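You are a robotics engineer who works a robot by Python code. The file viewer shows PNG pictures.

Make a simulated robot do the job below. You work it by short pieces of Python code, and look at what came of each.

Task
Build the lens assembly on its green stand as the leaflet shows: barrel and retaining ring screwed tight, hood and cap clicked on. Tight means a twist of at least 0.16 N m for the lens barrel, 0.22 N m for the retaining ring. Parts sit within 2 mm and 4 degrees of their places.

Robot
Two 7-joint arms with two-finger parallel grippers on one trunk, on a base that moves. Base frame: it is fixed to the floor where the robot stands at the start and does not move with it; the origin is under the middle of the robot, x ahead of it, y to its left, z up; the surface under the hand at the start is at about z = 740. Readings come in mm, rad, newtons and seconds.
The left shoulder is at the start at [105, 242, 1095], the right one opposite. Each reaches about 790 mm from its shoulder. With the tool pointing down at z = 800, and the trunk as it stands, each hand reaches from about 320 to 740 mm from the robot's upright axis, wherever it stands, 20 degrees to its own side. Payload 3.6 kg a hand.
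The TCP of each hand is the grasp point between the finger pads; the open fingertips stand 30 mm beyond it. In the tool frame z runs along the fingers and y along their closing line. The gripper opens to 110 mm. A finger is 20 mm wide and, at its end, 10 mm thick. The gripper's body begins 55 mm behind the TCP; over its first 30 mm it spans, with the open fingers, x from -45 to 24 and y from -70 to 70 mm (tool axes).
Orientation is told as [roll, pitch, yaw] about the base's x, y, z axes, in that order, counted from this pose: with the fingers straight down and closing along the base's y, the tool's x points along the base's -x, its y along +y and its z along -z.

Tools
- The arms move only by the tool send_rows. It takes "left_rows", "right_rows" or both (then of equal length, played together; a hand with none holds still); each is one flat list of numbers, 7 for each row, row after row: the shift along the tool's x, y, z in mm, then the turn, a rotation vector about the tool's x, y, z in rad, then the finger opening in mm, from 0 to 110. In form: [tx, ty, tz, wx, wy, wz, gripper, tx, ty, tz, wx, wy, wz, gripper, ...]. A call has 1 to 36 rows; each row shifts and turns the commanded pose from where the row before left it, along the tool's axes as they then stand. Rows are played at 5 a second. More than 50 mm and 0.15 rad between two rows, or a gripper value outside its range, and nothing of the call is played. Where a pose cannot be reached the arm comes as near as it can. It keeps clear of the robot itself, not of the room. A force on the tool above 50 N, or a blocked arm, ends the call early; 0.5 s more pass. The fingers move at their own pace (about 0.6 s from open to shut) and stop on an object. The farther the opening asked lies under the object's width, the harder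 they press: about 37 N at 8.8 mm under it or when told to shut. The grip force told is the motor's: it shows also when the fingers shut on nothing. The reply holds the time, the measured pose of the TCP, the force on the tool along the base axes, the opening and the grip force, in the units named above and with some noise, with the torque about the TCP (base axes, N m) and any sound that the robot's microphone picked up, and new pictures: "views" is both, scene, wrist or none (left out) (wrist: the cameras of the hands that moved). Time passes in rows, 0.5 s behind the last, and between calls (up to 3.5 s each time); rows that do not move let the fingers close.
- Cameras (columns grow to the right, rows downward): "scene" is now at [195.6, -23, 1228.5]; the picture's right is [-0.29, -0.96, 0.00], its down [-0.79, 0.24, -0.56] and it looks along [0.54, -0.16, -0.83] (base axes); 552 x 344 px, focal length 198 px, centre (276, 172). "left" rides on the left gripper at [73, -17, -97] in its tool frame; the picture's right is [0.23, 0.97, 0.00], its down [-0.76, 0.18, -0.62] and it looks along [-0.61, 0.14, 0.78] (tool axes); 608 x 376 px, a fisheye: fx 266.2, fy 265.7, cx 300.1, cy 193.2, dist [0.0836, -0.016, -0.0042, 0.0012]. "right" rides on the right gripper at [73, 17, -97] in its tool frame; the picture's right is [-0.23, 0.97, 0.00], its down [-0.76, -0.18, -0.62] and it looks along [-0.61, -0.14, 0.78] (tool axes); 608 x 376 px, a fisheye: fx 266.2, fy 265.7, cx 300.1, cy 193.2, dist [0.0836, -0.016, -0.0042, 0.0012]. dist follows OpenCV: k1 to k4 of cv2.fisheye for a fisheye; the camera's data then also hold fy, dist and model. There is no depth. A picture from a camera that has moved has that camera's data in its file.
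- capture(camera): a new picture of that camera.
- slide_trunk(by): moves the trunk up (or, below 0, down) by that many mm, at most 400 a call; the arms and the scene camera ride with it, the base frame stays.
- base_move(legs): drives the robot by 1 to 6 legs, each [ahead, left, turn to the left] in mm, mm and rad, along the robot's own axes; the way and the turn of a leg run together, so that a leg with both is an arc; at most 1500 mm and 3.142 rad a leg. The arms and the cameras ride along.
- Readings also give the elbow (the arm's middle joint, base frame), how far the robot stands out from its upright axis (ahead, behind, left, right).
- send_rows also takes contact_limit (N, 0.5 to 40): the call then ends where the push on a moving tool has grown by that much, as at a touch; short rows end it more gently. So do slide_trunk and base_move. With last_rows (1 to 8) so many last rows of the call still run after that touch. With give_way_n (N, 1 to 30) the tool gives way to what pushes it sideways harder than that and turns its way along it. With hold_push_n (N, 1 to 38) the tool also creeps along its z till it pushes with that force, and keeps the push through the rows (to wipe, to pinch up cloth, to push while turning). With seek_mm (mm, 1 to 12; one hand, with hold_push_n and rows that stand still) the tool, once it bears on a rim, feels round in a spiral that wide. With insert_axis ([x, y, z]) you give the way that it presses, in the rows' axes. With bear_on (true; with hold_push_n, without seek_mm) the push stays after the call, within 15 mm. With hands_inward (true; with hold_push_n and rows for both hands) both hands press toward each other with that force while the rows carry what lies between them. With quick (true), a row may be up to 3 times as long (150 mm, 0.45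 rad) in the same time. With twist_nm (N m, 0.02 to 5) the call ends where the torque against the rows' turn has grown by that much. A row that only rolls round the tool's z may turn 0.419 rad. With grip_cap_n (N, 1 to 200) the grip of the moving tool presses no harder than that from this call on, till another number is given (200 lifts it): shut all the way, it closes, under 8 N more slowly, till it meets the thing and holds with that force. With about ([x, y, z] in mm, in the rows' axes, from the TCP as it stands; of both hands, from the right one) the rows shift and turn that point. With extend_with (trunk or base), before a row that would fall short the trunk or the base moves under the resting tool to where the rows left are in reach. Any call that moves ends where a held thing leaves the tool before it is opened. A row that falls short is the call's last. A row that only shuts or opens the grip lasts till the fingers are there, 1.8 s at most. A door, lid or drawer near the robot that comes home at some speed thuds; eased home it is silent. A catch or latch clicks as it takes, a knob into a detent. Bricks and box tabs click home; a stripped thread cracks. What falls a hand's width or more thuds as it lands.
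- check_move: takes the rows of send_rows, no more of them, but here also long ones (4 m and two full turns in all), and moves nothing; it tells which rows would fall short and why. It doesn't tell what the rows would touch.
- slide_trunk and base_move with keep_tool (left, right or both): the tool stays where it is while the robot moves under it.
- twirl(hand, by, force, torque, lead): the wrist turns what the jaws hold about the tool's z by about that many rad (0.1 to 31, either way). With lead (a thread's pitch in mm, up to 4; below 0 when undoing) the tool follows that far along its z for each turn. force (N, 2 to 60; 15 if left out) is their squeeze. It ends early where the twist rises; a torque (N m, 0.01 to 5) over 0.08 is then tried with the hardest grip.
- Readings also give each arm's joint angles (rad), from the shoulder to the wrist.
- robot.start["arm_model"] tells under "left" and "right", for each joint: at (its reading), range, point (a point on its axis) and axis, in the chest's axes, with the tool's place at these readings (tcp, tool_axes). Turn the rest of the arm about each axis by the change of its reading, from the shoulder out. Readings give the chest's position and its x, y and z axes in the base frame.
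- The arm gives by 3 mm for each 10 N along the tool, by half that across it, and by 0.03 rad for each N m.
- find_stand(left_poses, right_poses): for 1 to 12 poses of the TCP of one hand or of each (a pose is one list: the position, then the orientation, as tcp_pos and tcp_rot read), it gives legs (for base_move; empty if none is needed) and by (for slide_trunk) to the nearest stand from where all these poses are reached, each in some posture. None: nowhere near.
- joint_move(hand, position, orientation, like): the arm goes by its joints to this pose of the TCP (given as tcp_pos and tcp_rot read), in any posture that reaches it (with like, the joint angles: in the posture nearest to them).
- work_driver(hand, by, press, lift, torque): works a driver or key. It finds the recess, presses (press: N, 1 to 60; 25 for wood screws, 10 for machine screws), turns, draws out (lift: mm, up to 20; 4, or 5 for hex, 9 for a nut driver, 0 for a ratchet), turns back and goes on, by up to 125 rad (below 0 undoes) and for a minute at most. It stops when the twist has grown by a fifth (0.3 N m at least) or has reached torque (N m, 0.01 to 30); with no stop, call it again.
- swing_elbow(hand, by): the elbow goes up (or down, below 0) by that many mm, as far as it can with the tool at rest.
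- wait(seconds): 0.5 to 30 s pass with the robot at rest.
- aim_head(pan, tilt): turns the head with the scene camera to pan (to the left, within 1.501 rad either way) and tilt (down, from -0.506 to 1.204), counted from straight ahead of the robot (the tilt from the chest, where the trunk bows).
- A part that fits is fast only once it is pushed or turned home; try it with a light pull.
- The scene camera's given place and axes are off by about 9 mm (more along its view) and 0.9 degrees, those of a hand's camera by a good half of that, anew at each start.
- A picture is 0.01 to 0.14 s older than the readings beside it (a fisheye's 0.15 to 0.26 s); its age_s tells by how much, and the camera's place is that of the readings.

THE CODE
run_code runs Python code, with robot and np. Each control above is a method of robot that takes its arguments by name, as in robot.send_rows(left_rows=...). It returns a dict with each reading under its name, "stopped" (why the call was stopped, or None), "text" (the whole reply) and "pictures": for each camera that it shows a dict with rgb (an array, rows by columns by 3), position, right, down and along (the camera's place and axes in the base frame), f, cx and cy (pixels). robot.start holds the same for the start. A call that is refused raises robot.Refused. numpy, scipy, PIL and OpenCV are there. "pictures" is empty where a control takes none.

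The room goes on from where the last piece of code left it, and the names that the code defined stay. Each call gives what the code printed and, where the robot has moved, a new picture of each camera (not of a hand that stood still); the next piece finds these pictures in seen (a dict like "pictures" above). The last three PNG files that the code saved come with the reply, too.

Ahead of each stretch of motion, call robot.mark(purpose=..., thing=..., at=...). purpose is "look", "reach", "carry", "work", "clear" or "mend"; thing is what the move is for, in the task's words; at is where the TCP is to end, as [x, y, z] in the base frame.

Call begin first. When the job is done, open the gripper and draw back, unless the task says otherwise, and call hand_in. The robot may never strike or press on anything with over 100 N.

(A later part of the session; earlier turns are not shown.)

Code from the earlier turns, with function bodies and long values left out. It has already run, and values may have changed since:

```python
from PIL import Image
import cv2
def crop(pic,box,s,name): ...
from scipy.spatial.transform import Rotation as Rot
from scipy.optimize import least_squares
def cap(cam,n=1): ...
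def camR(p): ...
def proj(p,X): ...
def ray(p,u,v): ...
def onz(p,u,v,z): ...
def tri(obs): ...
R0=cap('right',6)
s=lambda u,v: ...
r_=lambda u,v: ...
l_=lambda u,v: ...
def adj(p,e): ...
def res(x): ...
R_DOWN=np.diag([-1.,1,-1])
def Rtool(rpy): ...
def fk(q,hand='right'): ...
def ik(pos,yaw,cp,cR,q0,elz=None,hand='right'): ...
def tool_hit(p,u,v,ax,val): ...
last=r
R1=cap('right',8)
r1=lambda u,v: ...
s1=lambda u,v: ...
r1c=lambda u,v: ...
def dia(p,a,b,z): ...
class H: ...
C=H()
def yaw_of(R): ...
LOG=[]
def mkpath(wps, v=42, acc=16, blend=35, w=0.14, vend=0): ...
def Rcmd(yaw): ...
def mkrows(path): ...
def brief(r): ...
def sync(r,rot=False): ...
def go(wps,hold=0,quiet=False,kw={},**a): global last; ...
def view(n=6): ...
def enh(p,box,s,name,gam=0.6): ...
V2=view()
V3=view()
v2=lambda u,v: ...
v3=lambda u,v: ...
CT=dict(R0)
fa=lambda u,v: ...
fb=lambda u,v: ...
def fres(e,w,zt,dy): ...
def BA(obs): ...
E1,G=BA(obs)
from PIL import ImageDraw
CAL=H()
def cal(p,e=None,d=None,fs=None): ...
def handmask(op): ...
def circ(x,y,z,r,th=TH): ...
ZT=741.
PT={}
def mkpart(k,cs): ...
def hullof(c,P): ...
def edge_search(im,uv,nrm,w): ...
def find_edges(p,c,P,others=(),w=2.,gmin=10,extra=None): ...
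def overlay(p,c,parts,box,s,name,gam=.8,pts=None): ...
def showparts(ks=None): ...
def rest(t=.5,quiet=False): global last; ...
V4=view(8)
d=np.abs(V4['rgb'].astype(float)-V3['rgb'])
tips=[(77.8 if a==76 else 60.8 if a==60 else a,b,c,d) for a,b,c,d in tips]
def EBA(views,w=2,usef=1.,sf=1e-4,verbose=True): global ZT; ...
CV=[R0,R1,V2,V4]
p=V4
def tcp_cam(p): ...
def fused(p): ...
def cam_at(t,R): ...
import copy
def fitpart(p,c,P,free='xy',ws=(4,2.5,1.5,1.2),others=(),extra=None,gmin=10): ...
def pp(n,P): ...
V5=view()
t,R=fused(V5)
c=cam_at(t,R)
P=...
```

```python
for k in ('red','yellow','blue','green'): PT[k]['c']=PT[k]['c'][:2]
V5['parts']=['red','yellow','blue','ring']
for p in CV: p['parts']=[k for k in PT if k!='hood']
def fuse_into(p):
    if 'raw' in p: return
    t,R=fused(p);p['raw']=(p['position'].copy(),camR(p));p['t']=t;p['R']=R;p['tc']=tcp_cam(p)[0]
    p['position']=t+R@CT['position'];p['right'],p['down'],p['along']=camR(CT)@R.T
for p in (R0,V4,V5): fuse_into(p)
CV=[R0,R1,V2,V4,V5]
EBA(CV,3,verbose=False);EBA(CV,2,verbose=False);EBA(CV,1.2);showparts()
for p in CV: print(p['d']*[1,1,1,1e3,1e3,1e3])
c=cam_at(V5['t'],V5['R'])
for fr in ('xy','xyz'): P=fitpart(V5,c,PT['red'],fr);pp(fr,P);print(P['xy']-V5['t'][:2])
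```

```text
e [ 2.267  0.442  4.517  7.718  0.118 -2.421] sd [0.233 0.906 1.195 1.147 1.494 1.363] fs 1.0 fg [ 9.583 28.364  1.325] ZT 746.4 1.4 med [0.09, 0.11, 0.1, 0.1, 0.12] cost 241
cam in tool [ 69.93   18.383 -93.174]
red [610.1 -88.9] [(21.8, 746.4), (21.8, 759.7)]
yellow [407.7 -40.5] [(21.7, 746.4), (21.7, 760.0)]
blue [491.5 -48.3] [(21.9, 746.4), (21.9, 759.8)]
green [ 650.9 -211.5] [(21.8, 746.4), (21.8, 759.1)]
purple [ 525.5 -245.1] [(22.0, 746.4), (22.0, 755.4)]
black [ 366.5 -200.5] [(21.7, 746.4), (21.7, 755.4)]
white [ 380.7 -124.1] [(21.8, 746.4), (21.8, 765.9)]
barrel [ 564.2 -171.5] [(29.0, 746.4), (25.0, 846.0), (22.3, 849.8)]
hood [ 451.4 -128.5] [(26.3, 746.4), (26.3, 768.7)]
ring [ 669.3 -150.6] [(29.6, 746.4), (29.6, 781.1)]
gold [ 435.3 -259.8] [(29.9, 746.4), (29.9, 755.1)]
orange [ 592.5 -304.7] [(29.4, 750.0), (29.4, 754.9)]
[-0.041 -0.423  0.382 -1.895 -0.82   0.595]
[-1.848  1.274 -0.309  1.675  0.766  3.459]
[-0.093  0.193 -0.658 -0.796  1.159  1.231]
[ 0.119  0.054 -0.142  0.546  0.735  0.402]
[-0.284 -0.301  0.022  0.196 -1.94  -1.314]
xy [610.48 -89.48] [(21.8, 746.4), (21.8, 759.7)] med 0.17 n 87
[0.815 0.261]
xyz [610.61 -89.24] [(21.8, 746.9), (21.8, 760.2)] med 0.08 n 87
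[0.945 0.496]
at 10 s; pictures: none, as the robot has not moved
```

```python
def grip(g,n=1,capn=None,quiet=False):
    global last
    kw={} if capn is None else {'grip_cap_n':capn}
    last=robot.send_rows(right_rows=[0,0,0,0,0,0,float(g)]*n,**kw);C.g=g
    if not quiet: brief(last)
    return last
go([(611.9,-87.4,778.3,-1.8,60)])
r=grip(30,2,25)
assert 39<r['right_opening']<46
NV=np.array([0.974,-0.227]);UV=np.array([0.227,0.974])
robot.mark(purpose='carry',thing='red lens',at=[602,128,810])
a=np.array([603,129.5])-36*UV
go([(611.9,-87.4,835,-1.8,30),(*a,848,-1.8,30)],hold=2)
V6=view(8);fuse_into(V6);print(V6['t'],V6['tc'])
crop(V6,(100,0,500,260),3.6,'a.png')
```

```text
t 10.6 stop None tcp [609.7, -88.8, 778.7] [-0.001, -0.001, -1.801] cmd [611.9 -87.4 778.3] -1.8 
  F [1.0, -0.4, -0.3] M [-0.03, 0.01, 0.02] open 60.8 0.1 q [1.372, 0.855, -1.319, 1.496, -2.393, 1.766, -1.271] el [361.4, -230.3, 1009.3] chest [135.6, 227.7, 1100.6]
  >> right joints allow a turn about the tool's z of: [4.538, -1.92]
t 11.7 stop None tcp [609.9, -88.5, 778.7] [-0.003, -0.001, -1.801] cmd [611.9 -87.4 778.3] -1.8 
  F [0.1, -1.0, -1.0] M [-0.02, 0.02, 0.02] open 43.0 21.9 q [1.374, 0.853, -1.321, 1.492, -2.391, 1.77, -1.272] el [361.4, -230.3, 1009.3] chest [135.6, 227.7, 1100.5]
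  >> right_mean force: [0.0, 0.06, -0.26]
  >> right joints allow a turn about the tool's z of: [4.538, -1.92]
t 14.0 stop None tcp [593.2, 93.6, 848.2] [-0.003, -0.001, -1.801] cmd [594.8  94.4 848. ] -1.8 
  F [0.2, 1.1, 0.7] M [0.0, 0.03, 0.02] open 43.0 21.1 q [1.531, 0.52, -1.363, 1.625, -2.482, 2.026, -0.948] el [428.6, -148.7, 1022.6] chest [135.7, 227.8, 1100.2]
  >> right_mean force: [0.03, 0.06, -0.47]
  >> right joints allow a turn about the tool's z of: [4.189, -2.269]
[592.298  93.387 847.925] [591.397  93.175 847.65 ]
at 14 s; pictures: scene, right, a.png
```

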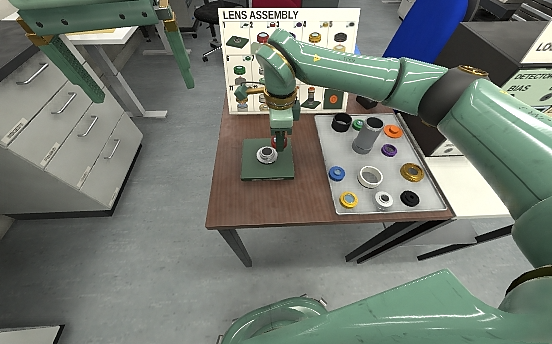

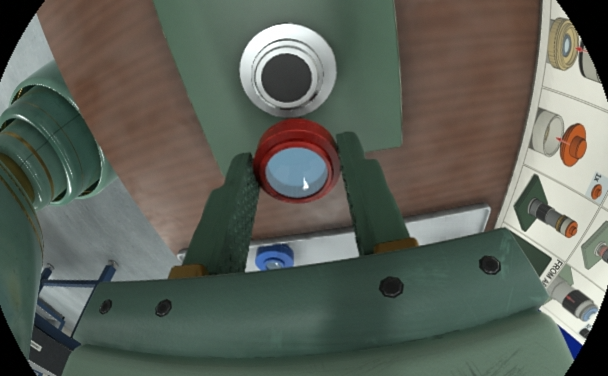

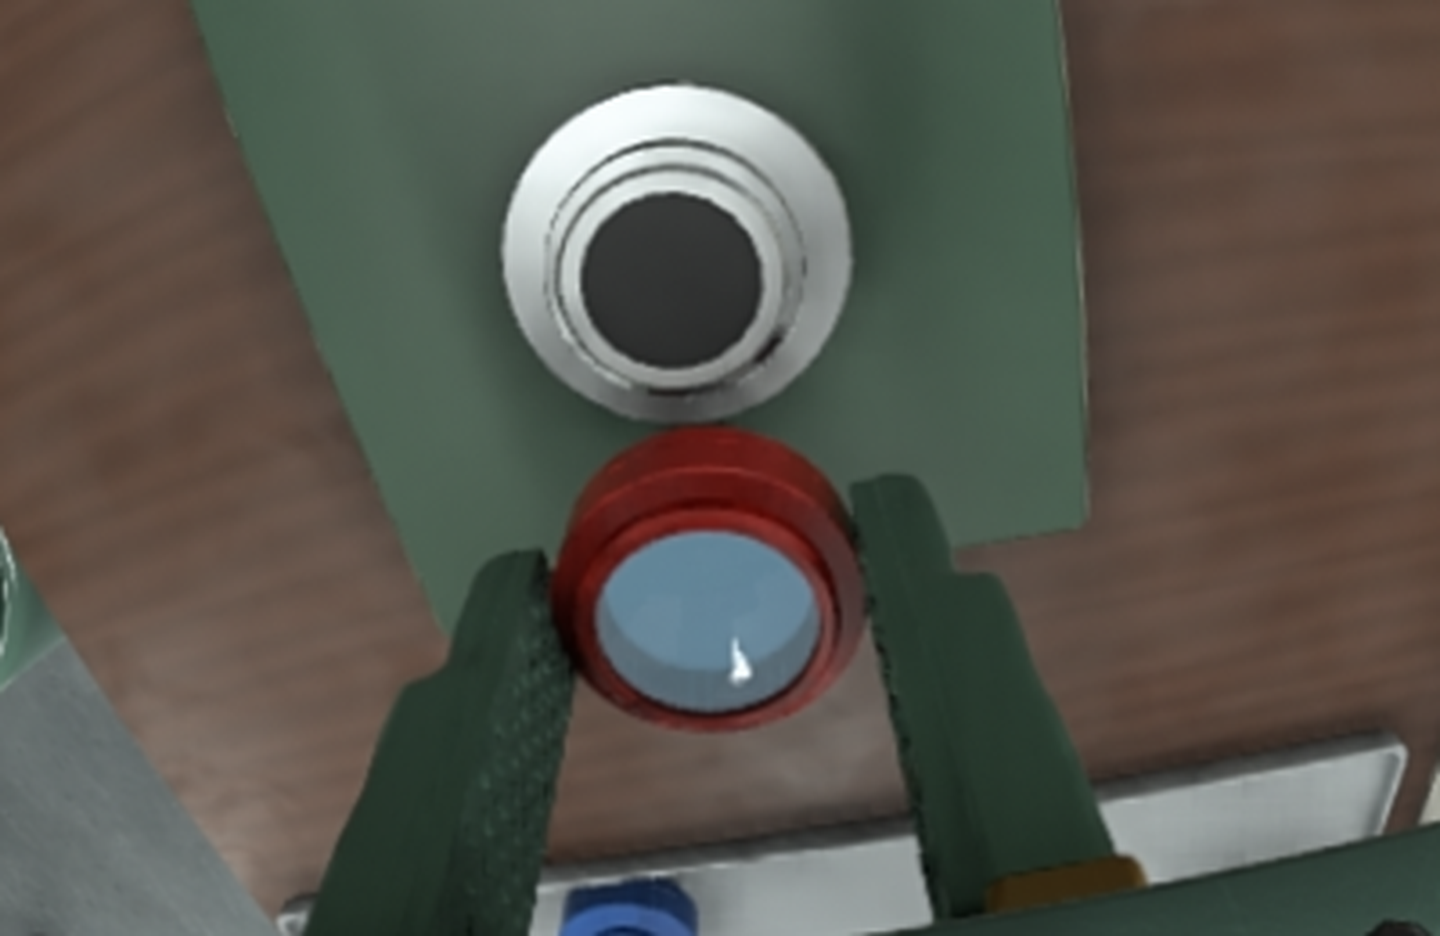

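```python
def heldfit(p,cs,free='xyz',**k):
    c=cam_at(np.zeros(3),R_DOWN);P=fitpart(p,c,{'xy':np.zeros(2),'c':cs},free,**k)
    m=np.zeros((376,608),np.uint8);cv2.fillConvexPoly(m,np.round(hullof(c,P)-.5).astype(np.int32),1);p['held']=cv2.dilate(m,np.ones((5,5),np.uint8))
    return P,c
Ph,ch=heldfit(V6,[[21.8,-32,'s'],[21.8,-18.7,'s']]);pp('held',Ph)
c=cal(V6);m=onz(c,100+671/3.6,280/3.6,784);print(m)
PT['mount']={'xy':m[:2],'c':[[30,765,'f'],[14.5,784,'f']]}
PT['mount']=fitpart(V6,c,PT['mount'],'xyrh',extra=V6['held']);pp('m',PT['mount'])
V6['parts']=['mount'];R0['parts']=R0['parts']+['mount'];CV=[R0,R1,V2,V4,V5,V6]
EBA(CV,3,verbose=False);EBA(CV,2,verbose=False);EBA(CV,1.2);showparts(['mount','red'])
Ph,ch=heldfit(V6,[[21.8,-32,'s'],[21.8,-18.7,'s']]);pp('held',Ph)
Pm=fitpart(V6,cam_at(V6['t'],V6['R']),PT['mount'],'xy',extra=V6['held']);pp('m',Pm);print(Pm['xy']-V6['t'][:2])
overlay(R0,cal(R0),[PT['mount']],(490,120,560,180),14,'a.png');overlay(V6,cal(V6),[PT['mount']],(225,10,355,130),8,'b.png');overlay(V6,ch,[Ph],(230,100,370,215),7,'c.png');
```

```text
held [0.07 0.32] [(21.8, -30.8), (21.8, -17.5)] med 0.08 n 57
[601.75 126.88 784.  ]
m [601.26 126.  ] [(31.0, 767.1), (15.0, 782.2)] med 0.1 n 175
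e [ 2.292  0.704  4.327  7.998 -0.049 -2.648] sd [0.215 0.849 1.111 1.109 1.364 1.28 ] fs 1.0 fg [ 9.578 27.974  1.289] ZT 746.5 1.3 med [0.09, 0.11, 0.1, 0.11, 0.12, 0.11] cost 268
cam in tool [ 69.84   18.389 -93.485]
mount [601.5 126.5] [(30.7, 769.5), (14.8, 784.5)]
red [610.1 -89. ] [(21.9, 746.5), (21.9, 759.8)]
held [0.12 0.31] [(21.8, -30.5), (21.8, -17.2)] med 0.08 n 57
m [601.55 126.35] [(30.7, 769.5), (14.8, 784.5)] med 0.12 n 175
[ 9.252 32.959]
at 14 s; pictures: a.png, b.png, c.png
```

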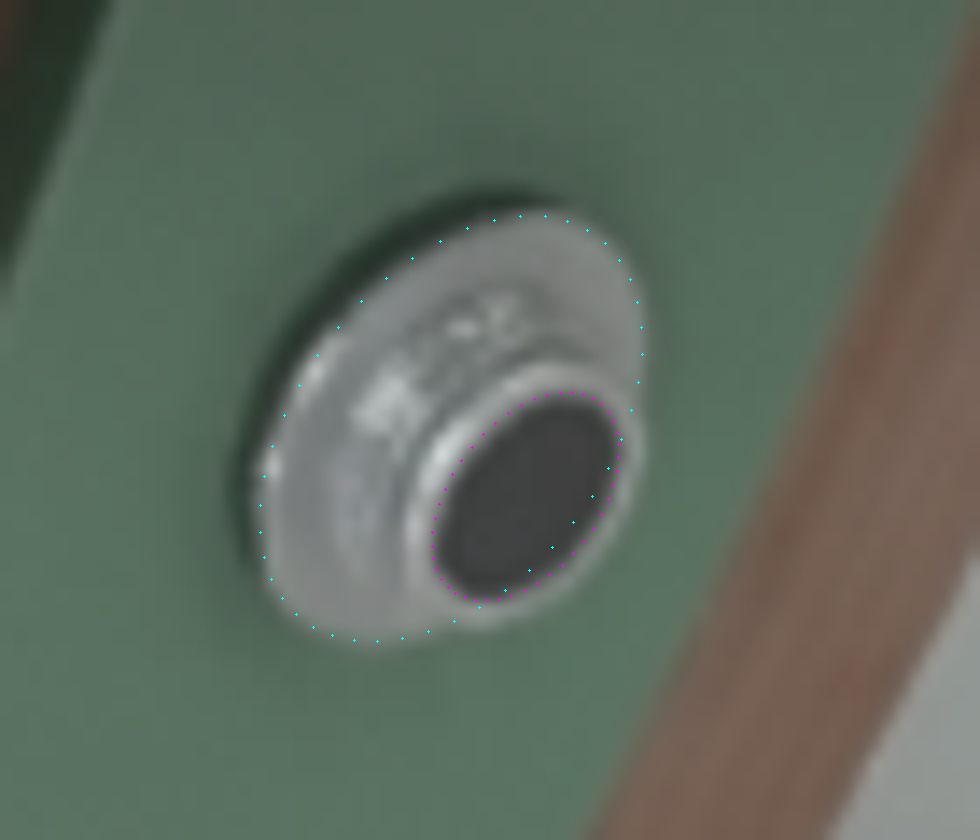

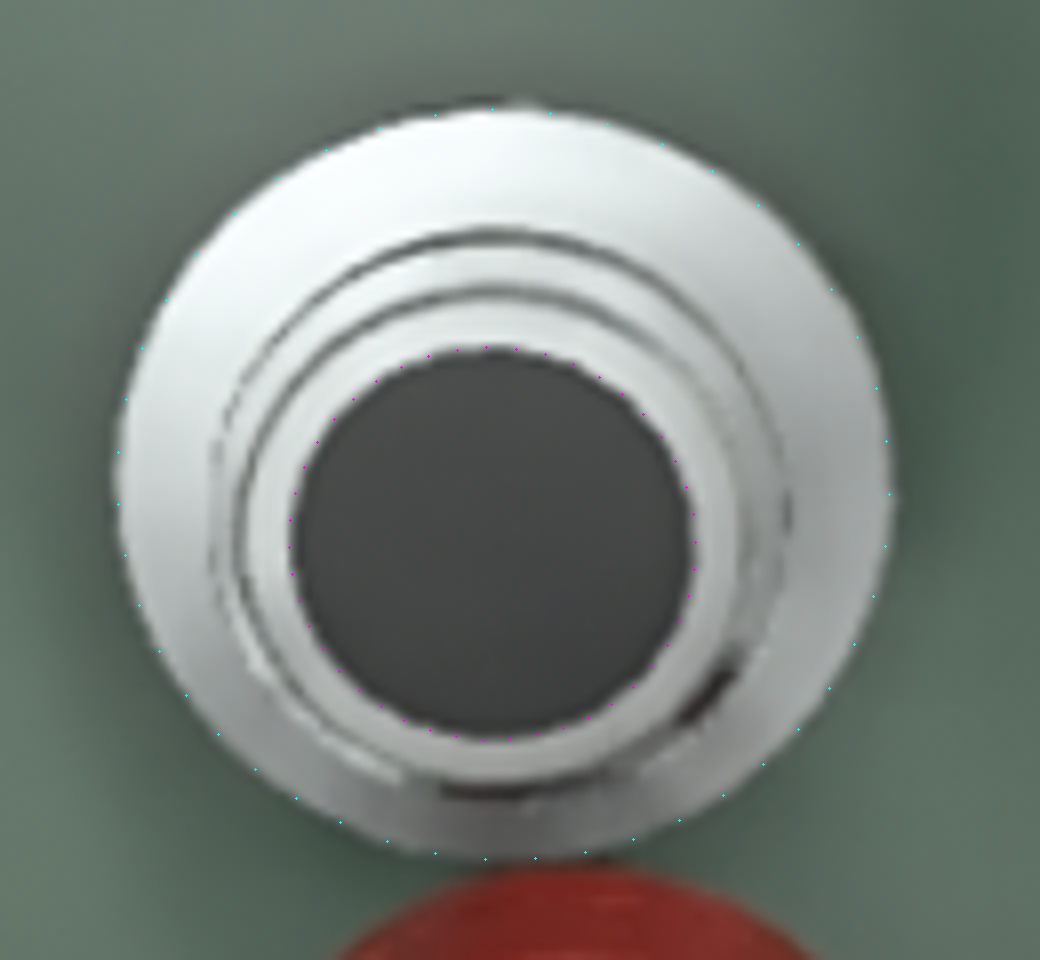

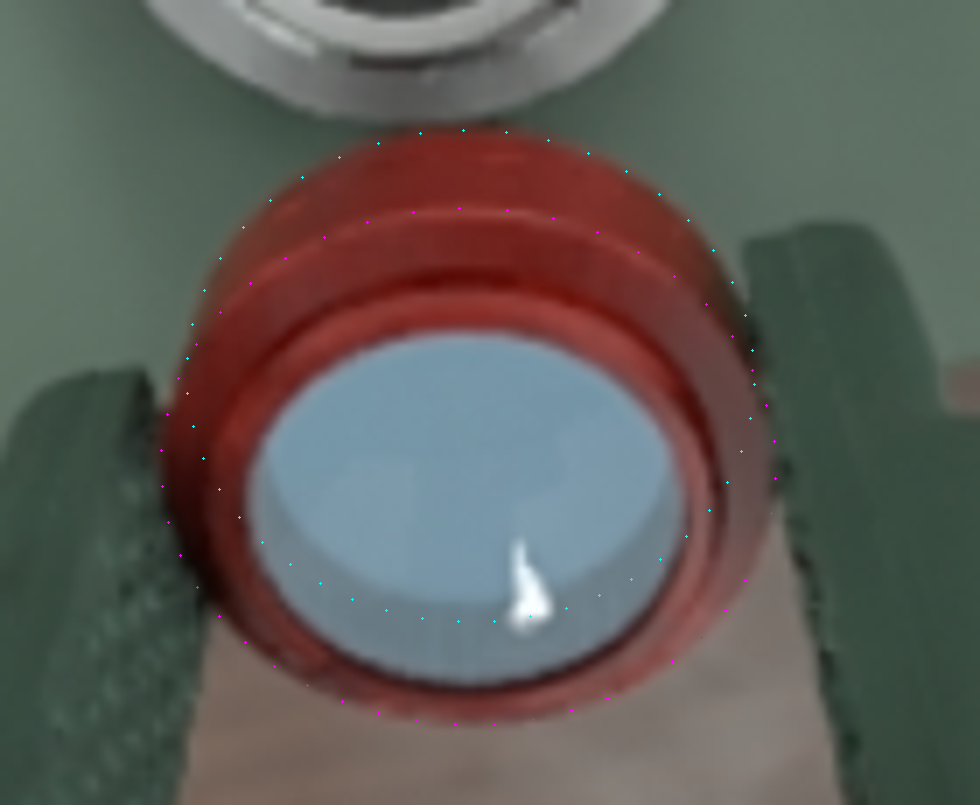

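```python
go([(603.8,127.6,830,-1.8,30),(603.8,127.6,820,-1.8,30)],hold=2,blend=8)
V7=view(8);fuse_into(V7);print(V7['t'],V7['tc'])
Ph,ch=heldfit(V7,Ph['c'],'xy',ws=(1.5,1.2));pp('held',Ph)
c=cam_at(V7['t'],V7['R'])
Pm=fitpart(V7,c,{'xy':PT['mount']['xy'],'c':[PT['mount']['c'][0]]},'xy',extra=V7['held']);pp('m',Pm)
def heldxy(p,Ph): return (p['t']+p['R']@R_DOWN@np.r_[Ph['xy'],Ph['c'][0][1]])
print(Pm['xy']-heldxy(V7,Ph)[:2])
overlay(V7,c,[Pm],(220,70,380,215),7,'a.png');
```

```text
t 15.5 stop None tcp [602.8, 127.8, 820.9] [-0.005, 0.001, -1.798] cmd [603.8 127.6 820. ] -1.8 
  F [0.1, 0.5, -0.4] M [0.01, 0.02, 0.04] open 43.0 21.4 q [1.494, 0.405, -1.384, 1.503, -2.505, 1.967, -0.922] el [440.3, -112.8, 1006.1] chest [135.7, 227.8, 1100.2]
  >> right_mean force: [0.41, -0.19, -0.3]
  >> right joints allow a turn about the tool's z of: [4.014, -2.269]
[602.024 127.32  820.38 ] [601.247 126.839 819.859]
held [0.03 0.44] [(21.8, -30.5), (21.8, -17.2)] med 0.21 n 55
m [601.3  126.56] [(30.7, 769.5)] med 0.19 n 41
[-1.022 -0.655]
at 16 s; pictures: scene, right, a.png
```

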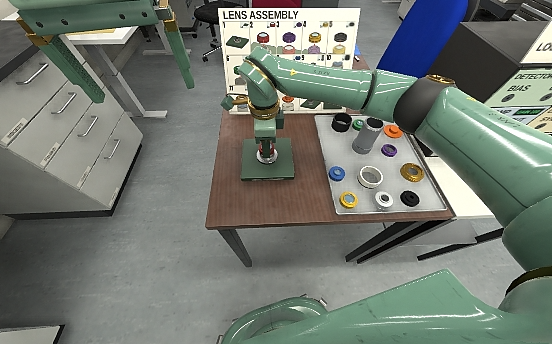

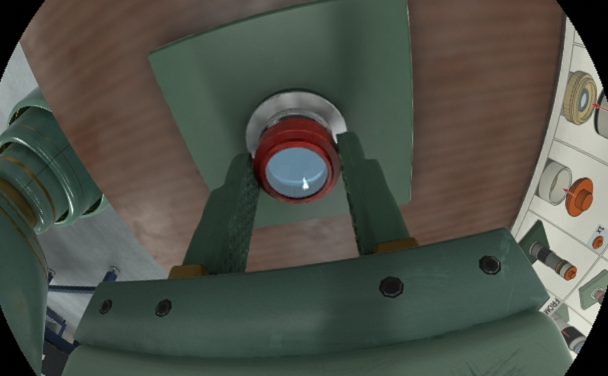

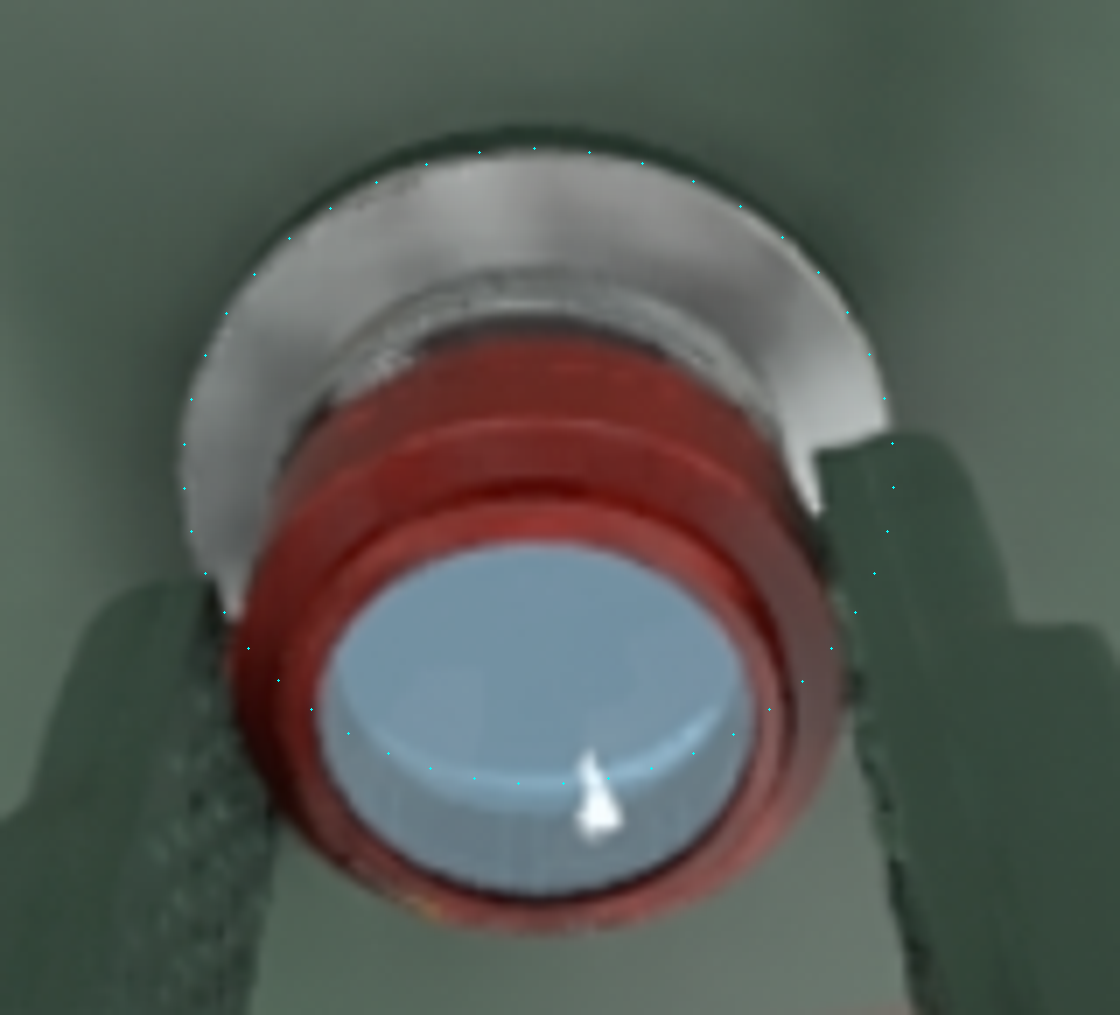

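```python
def lower(dxy,zend,step=1.5,lim=4,nx=2,hold=0,**kw):
    global last
    n=max(1,int(np.ceil((C.p[2]-zend)/step)));p0=C.p.copy()
    path=np.array([[*(p0[:2]+np.array(dxy)*min(1,(i+1)/min(nx,n))),p0[2]+(zend-p0[2])*(i+1)/n,C.yaw,C.g] for i in range(n)])
    if lim: kw['contact_limit']=lim
    last=r=robot.send_rows(right_rows=mkrows(path)+[0,0,0,0,0,0,float(C.g)]*hold,**kw);C.p=path[-1][:3].copy();C.R=Rcmd(C.yaw)
    if r['stopped']: C.p[2]=r['right_tcp_pos'][2]
    LOG.append((C.p.copy(),C.yaw,{k:v for k,v in r.items() if k!='pictures'}));brief(r);return r
lower([-1.0,-0.65],804);rest()
V8=view(8);fuse_into(V8);print(V8['t'],V8['tc'])
Ph,ch=heldfit(V8,Ph['c'],'xyz',ws=(3,1.5,1.2));pp('held',Ph)
c=cam_at(V8['t'],V8['R'])
Pm=fitpart(V8,c,{'xy':PT['mount']['xy'],'c':[PT['mount']['c'][0]]},'xy',extra=V8['held']);pp('m',Pm)
print(Pm['xy']-heldxy(V8,Ph)[:2],heldxy(V8,Ph))
overlay(V8,c,[Pm],(220,70,380,215),7,'a.png');
```

```text
t 18.2 stop stopped in row 11 (right hand): the force on the tool changed by as much as was asked; the commanded pose now lies on the row's line, as far along as the tool got tcp [601.7, 127.4, 807.2] [-0.005, 0.001, -1.798] cmd [602.8 127.  807.2] -1.8 
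  F [-1.3, 0.7, -0.3] M [0.01, 0.03, 0.02] open 42.6 20.7 q [1.473, 0.405, -1.389, 1.496, -2.508, 1.941, -0.915] el [437.0, -111.6, 1000.3] chest [135.5, 227.8, 1100.2]
  >> right joints allow a turn about the tool's z of: [4.014, -2.269]
  >> stopped in row 11 (right hand): the force on the tool changed by as much as was asked; the commanded pose now lies on the row's line, as far along as the tool got
t 18.8 stop None tcp [601.7, 127.4, 807.2] [-0.005, 0.001, -1.798] cmd [602.8 127.  807.2] -1.8 
  F [-1.5, 0.1, -0.2] M [0.01, 0.06, -0.04] open 42.6 20.7 q [1.471, 0.405, -1.389, 1.496, -2.508, 1.941, -0.915] el [437.0, -111.6, 1000.3] chest [135.6, 227.8, 1100.2]
  >> right_mean force: [-2.08, 0.38, -0.53]
[601.625 127.301 807.566] [601.549 127.202 807.932]
held [ 3.55 -0.61] [(21.8, -36.5), (21.8, -23.2)] med 0.41 n 49
m [601.57 127.42] [(30.7, 769.5)] med 0.14 n 37
[1.535 3.4  ] [600.034 124.021 771.103]
at 19 s; pictures: scene, right, a.png
```

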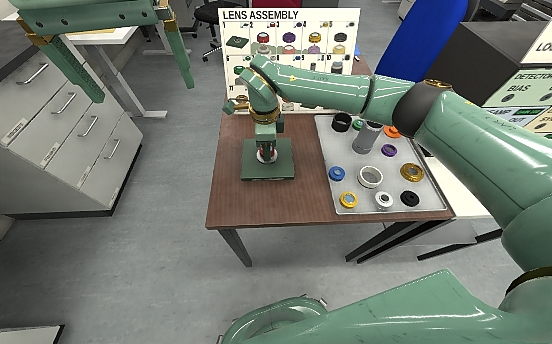

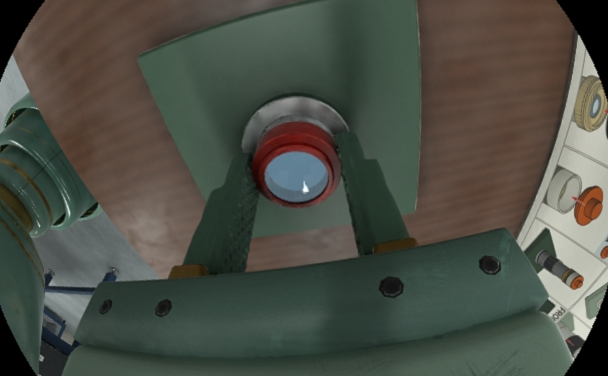

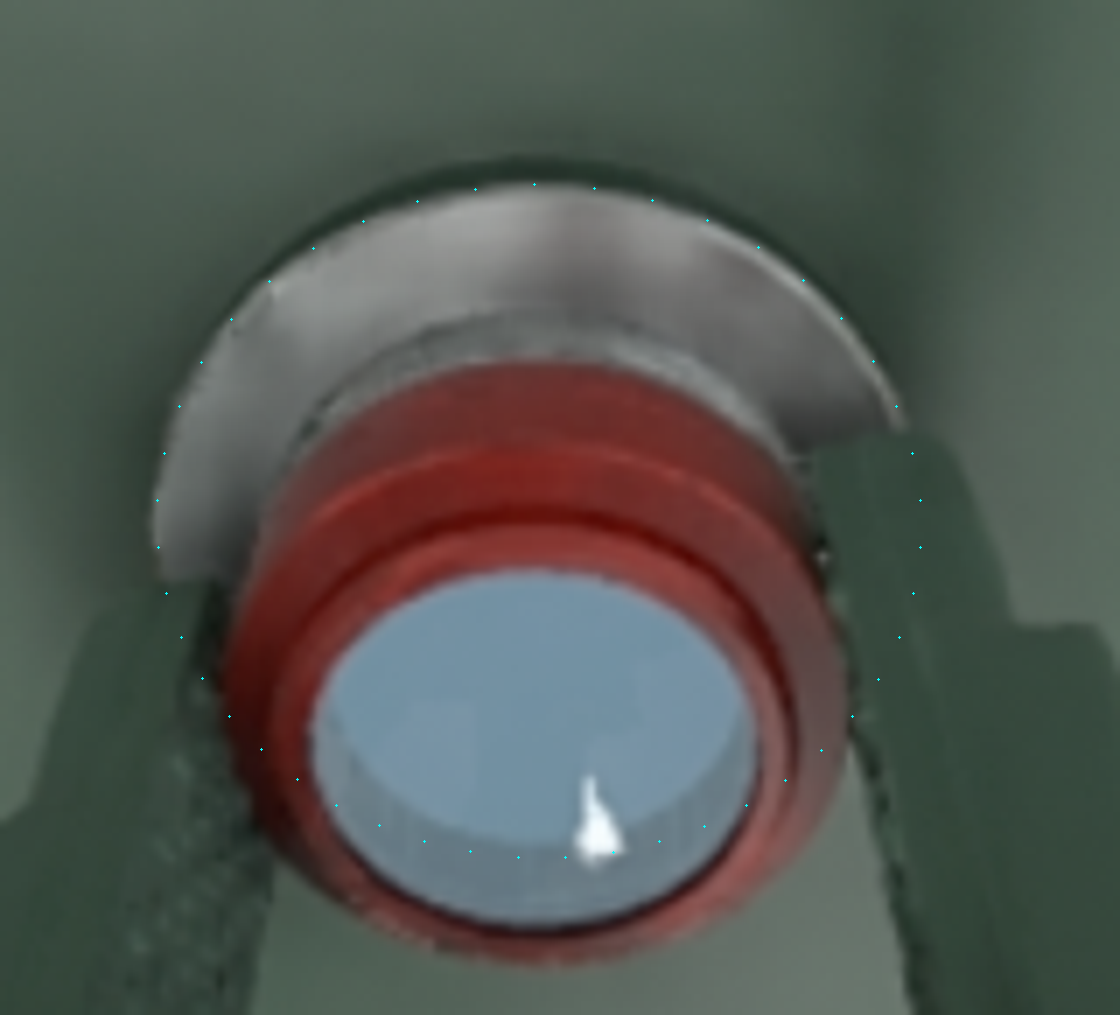

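```python
for z0 in (-29,-27,-25):
    Ph,ch=heldfit(V8,[[21.8,z0,'s'],[21.8,z0+13.3,'s']],'xyz',ws=(2.5,1.5,1.2));pp('held',Ph);print(heldxy(V8,Ph))
Ph,ch=heldfit(V8,[[21.8,-27,'s'],[21.8,-13.7,'s']],'xyz',ws=(2.5,1.5,1.2))
overlay(V8,ch,[Ph],(220,70,380,215),7,'a.png');
T={'xy':PT['mount']['xy'],'c':[[22,769.5,'f'],[22,780,'f'],[19,780,'f'],[18,784.5,'f']]}
overlay(R0,cal(R0),[T],(490,120,560,180),14,'b.png');overlay(V6,cal(V6),[T],(225,10,355,130),8,'c.png');
```

```text
held [-0.06  0.41] [(21.8, -26.7), (21.8, -13.4)] med 0.18 n 52
[601.902 127.298 780.891]
held [-0.06  0.41] [(21.8, -26.7), (21.8, -13.4)] med 0.18 n 52
[601.901 127.297 780.89 ]
held [-0.08  0.41] [(21.8, -26.6), (21.8, -13.3)] med 0.19 n 53
[601.897 127.313 780.924]
at 19 s; pictures: a.png, b.png, c.png
```

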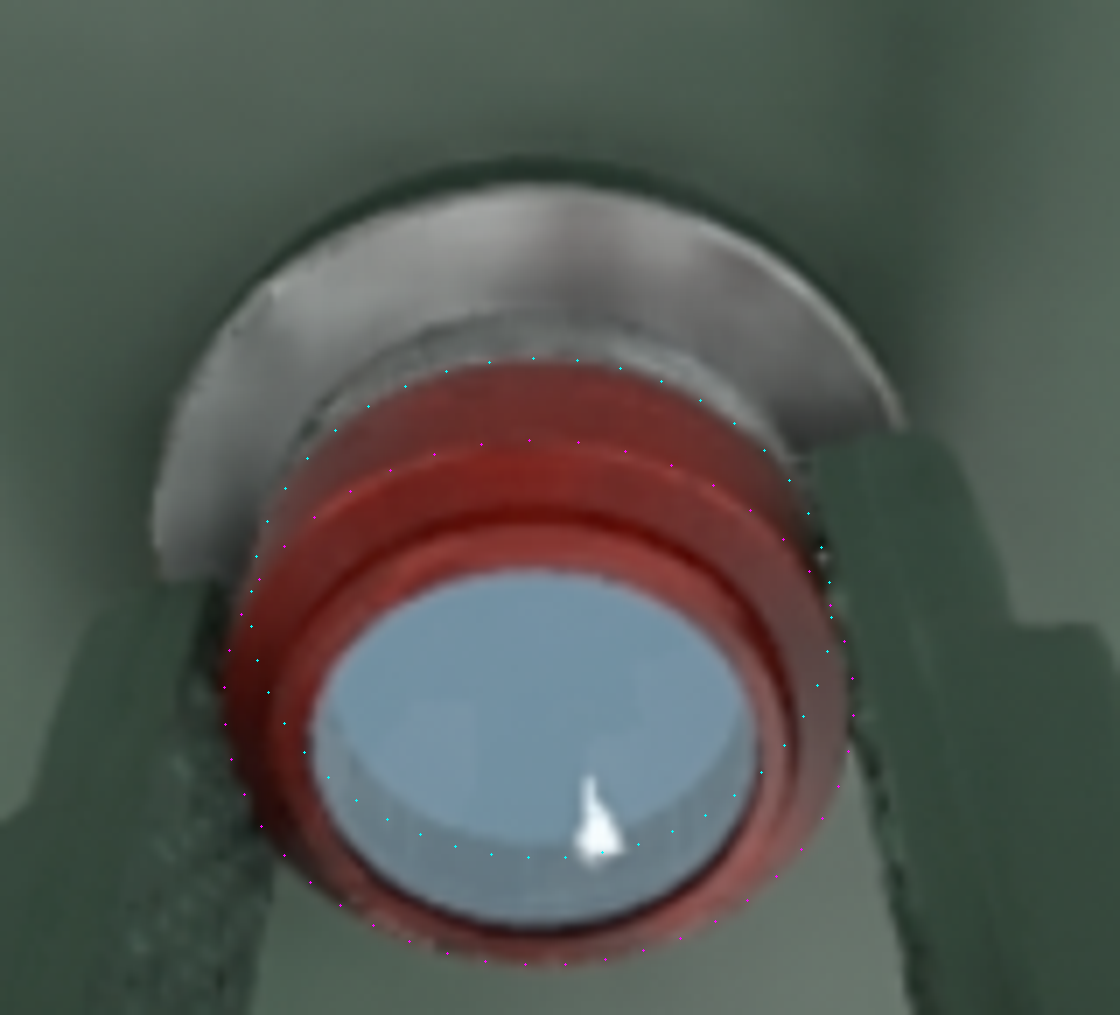

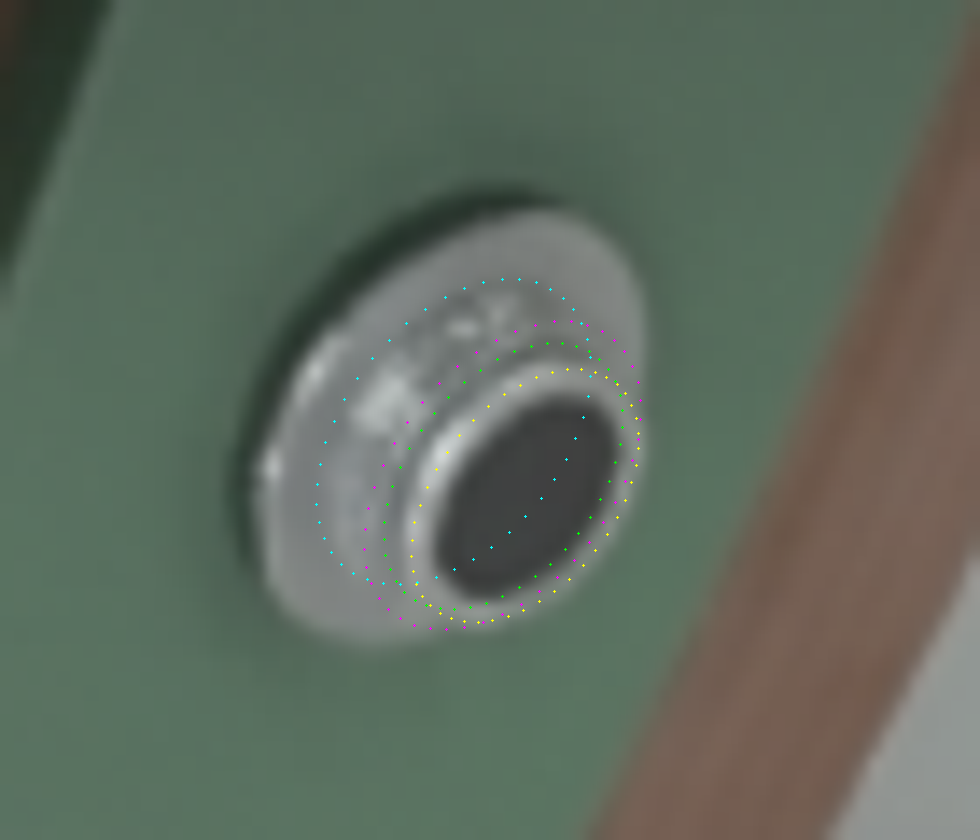

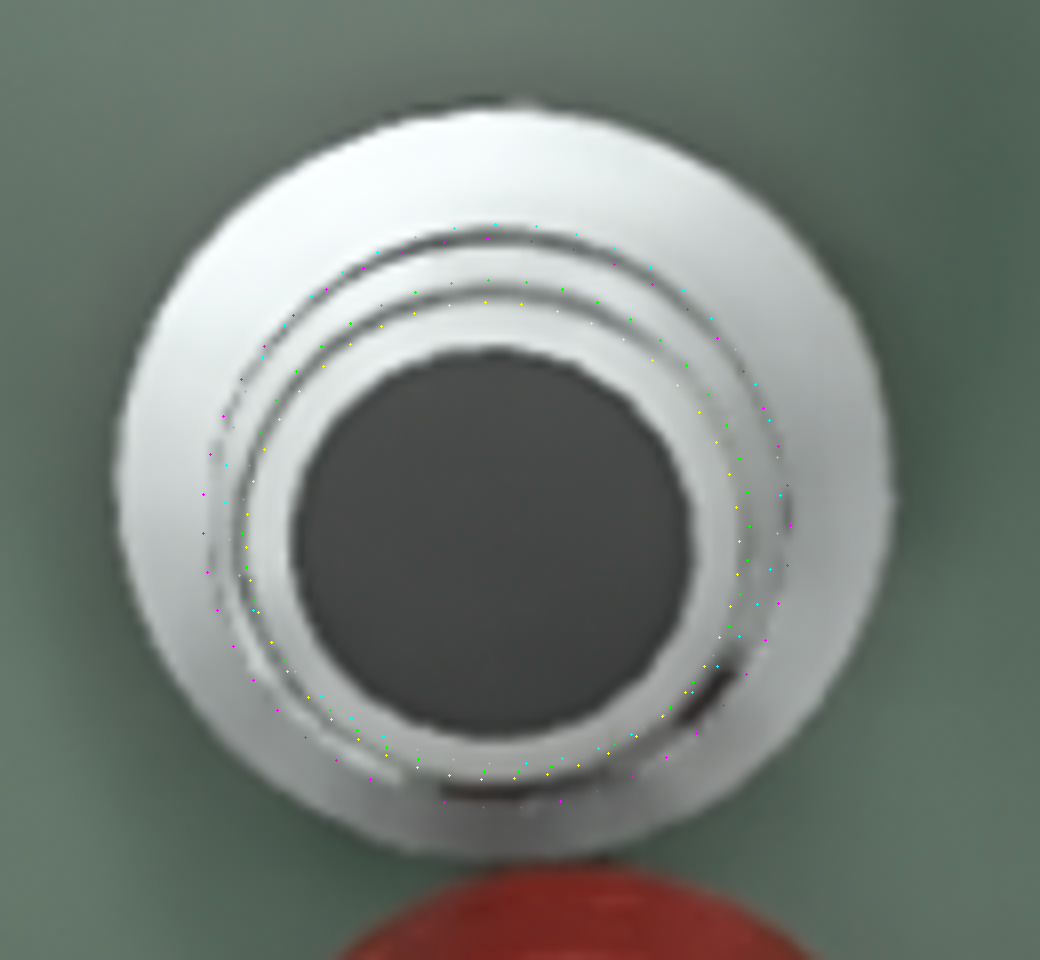

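```python
S2=cap('scene',4);S2a=adj(S2,E1[0])
t,R=V8['t'],V8['R']
def tl(X): return t+np.atleast_2d(X)@R.T
box=(205,45,315,175);s_=10
im=Image.fromarray(S2['rgb']).crop(box).resize((1100,1300),Image.BICUBIC);d=ImageDraw.Draw(im)
for X,col in [([70,18,-93],'red'),([0,-22,30],'cyan'),([24,-60,-55],'yellow'),([-24,-60,-55],'yellow'),([-45,0,-85],'magenta'),([85,0,-85],'blue'),([85,35,-85],'blue'),([85,0,-72],'white'),([85,35,-72],'white')]:
    u,v=(proj(S2a,tl(X))[0]-box[:2])*s_;d.ellipse([u-4,v-4,u+4,v+4],fill=col)
im.save('a.png')
L2=cap('left',6);crop(L2,(0,0,260,200),5,'b.png')
```

```text
at 19 s; pictures: a.png, b.png
```

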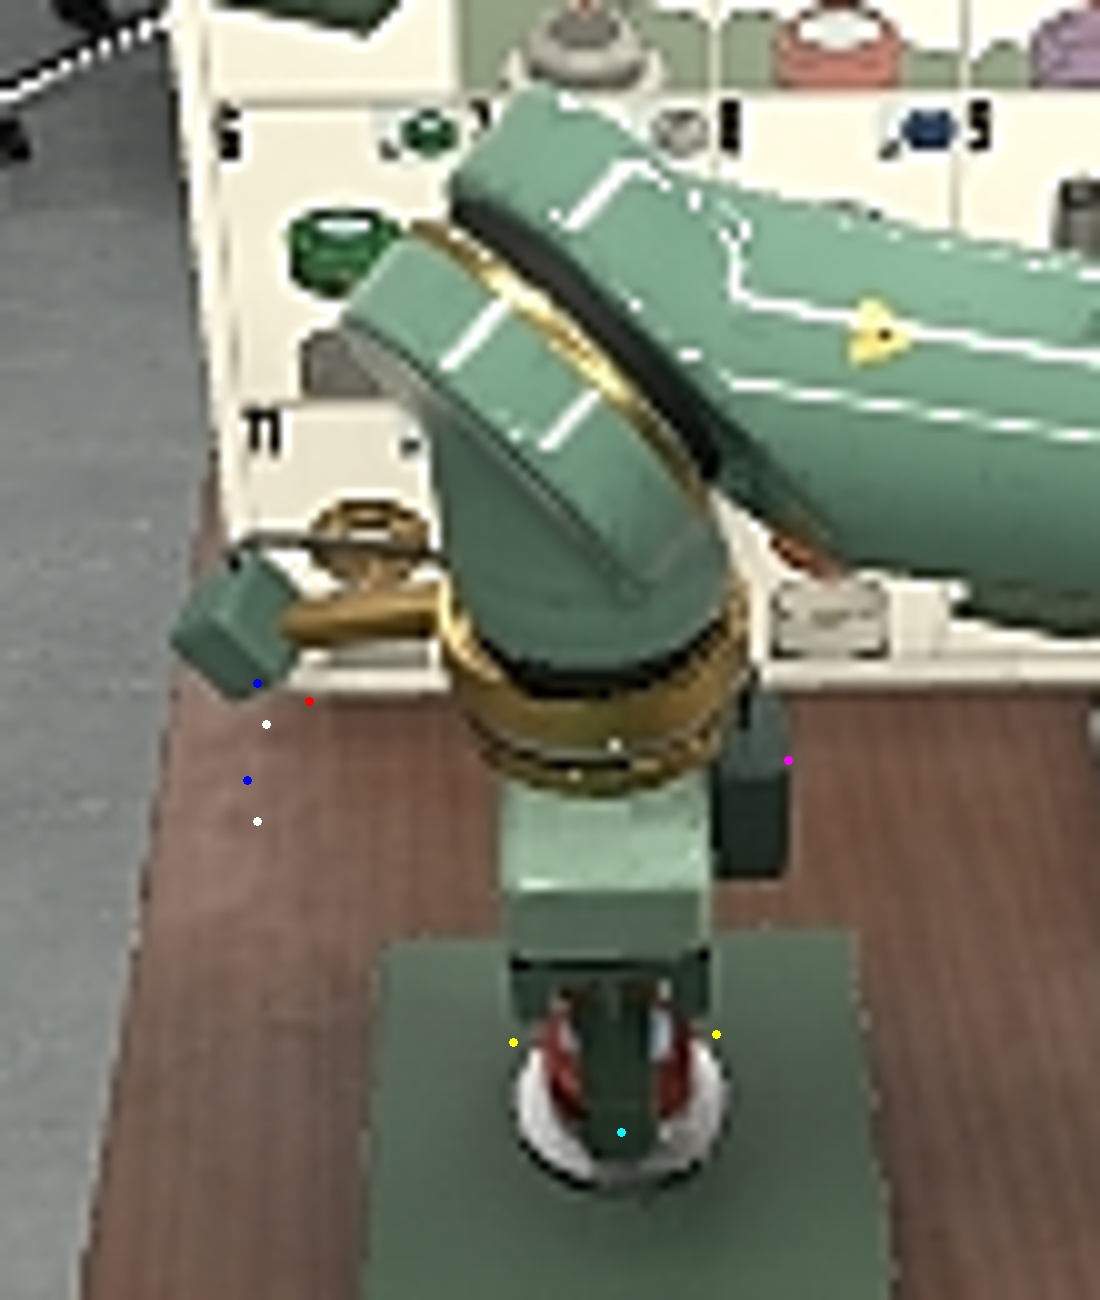

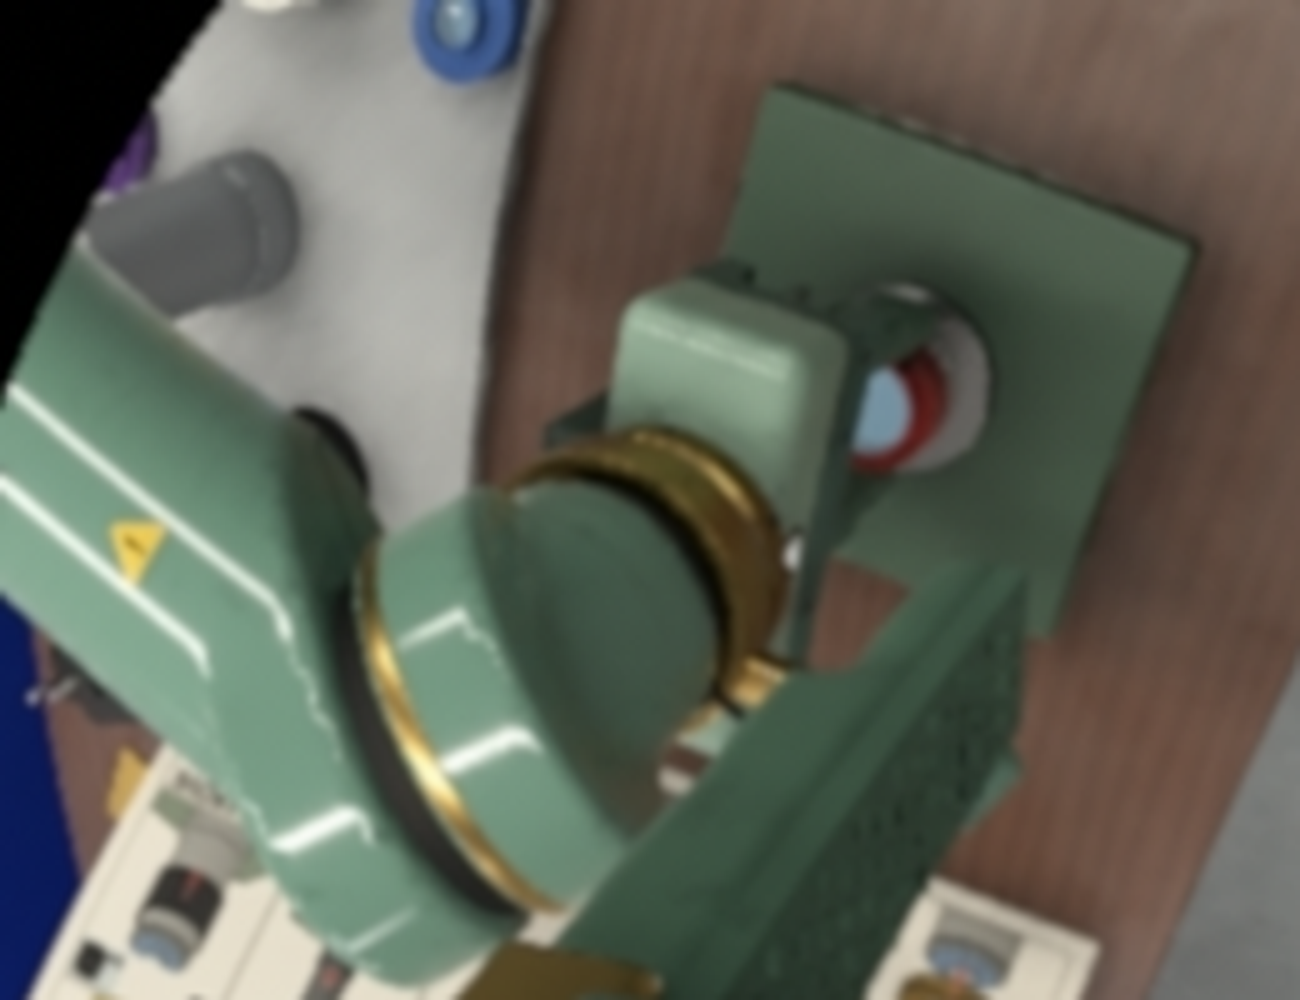

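```python
def boxpts(x,y,z,s=5):
    g=np.meshgrid(*[np.linspace(a,b,max(2,int(abs(b-a)/s)+1)) for a,b in (x,y,z)]);return np.stack([a.ravel() for a in g],1)
def handpts(op):
    L=[boxpts((-24,24),(-70,70),(-55,-110)),boxpts((-45,-24),(-70,70),(-55,-110)),boxpts((60,105),(-5,42),(-93,-130))]
    for sy in (-1,1): L+=[boxpts((-10,10),(sy*op/2,sy*(op/2+11)),(5,30),3),boxpts((-10,10),(sy*op/2,sy*(op/2+18)),(-55,5))]
    return np.vstack(L)
OB={k:(PT[k]['xy'],r,z) for k,r,z in [('purple',22,760),('yellow',22,764),('black',22,760),('green',22,764),('white',22,770),('blue',22,764),('barrel',25.5,850),('ring',30,782),('gold',30,760),('hood',30,770),('orange',30,768)]}
OB['barrel_foot']=(PT['barrel']['xy'],29.5,772)
def clear(path,skip=(),held=None,op=None):
    out={};P=np.vstack([np.r_[C.p,C.yaw,C.g],path]);P=np.vstack([P[:-1]+np.diff(P,axis=0)*f for f in (.25,.5,.75,1)])
    for a in P:
        hp=handpts(op or a[4])
        if held: hp=np.vstack([hp,circ(0,0,held[1],held[0])])
        X=a[:3]+hp@Rtool([0,0,a[3]]).T
        for k,(xy,r,z) in OB.items():
            if k in skip: continue
            d=np.hypot(np.maximum(np.linalg.norm(X[:,:2]-xy,axis=1)-r,0),np.maximum(X[:,2]-z,0)).min();out[k]=min(out.get(k,1e9),d)
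    return {k:round(float(v),1) for k,v in out.items() if v<40}
OFF=np.array([1.5,1.3,-0.3])  # commanded minus measured
def pre(k,z=797): return (*(PT[k]['xy']+OFF[:2]),z)
def locate(k,name='a.png',others=()):
    V=view(6);fuse_into(V);c=cam_at(V['t'],V['R']);P0=fitpart(V,c,PT[k],'xy',ws=(5,3,1.5,1.2),others=others);P=fitpart(V,c,P0,'xyz',ws=(2,1.2),others=others)
    print('t',V['t'],'tc',V['tc']);pp('xy',P0);pp('xyz',P);d=P['xy']-V['t'][:2];print('offset',d,'floor below tcp',V['t'][2]-P['c'][0][1])
    overlay(V,c,[P],(140,50,480,280),3.5,name);return V,P,d
robot.mark(purpose='clear',thing='red lens',at=[603,127,870])
grip(60,1,quiet=True)
robot.mark(purpose='reach',thing='purple spacer',at=[525.5,-245,778])
W=[(C.p[0],C.p[1],885,-1.8,60),(550,-130,903,-1.8,60),(*pre('purple',903),-1.8,60),(*pre('purple'),-1.8,60)]
cl=clear(mkpath(W,blend=30),['purple']);print(cl);assert min(cl.values())>10
go(W,hold=2,blend=30)
V9,P,d=locate('purple')
```

```text
{'barrel': 22.4, 'gold': 22.9, 'orange': 20.3}
t 23.5 stop None tcp [527.0, -243.8, 798.4] [-0.002, 0.001, -1.8] cmd [ 527.  -243.9  797. ] -1.8 
  F [-0.6, -0.8, -0.1] M [-0.02, -0.03, -0.02] open 59.9 0.1 q [1.377, 1.318, -1.386, 1.649, -2.175, 1.609, -1.487] el [252.6, -307.5, 1059.8] chest [135.4, 227.6, 1100.9]
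  >> right_mean force: [-0.02, -0.09, -0.06]
  >> right joints allow a turn about the tool's z of: [4.538, -1.571]
t [ 526.14  -243.299  798.101] tc [ 525.279 -242.798  797.803]
xy [ 526.14 -245.22] [(22.0, 746.5), (22.0, 755.6)] med 0.21 n 78
xyz [ 526.64 -244.38] [(22.0, 747.9), (22.0, 757.0)] med 0.15 n 80
offset [ 0.505 -1.076] floor below tcp 50.20342558290861
at 24 s; pictures: scene, right, a.png
```

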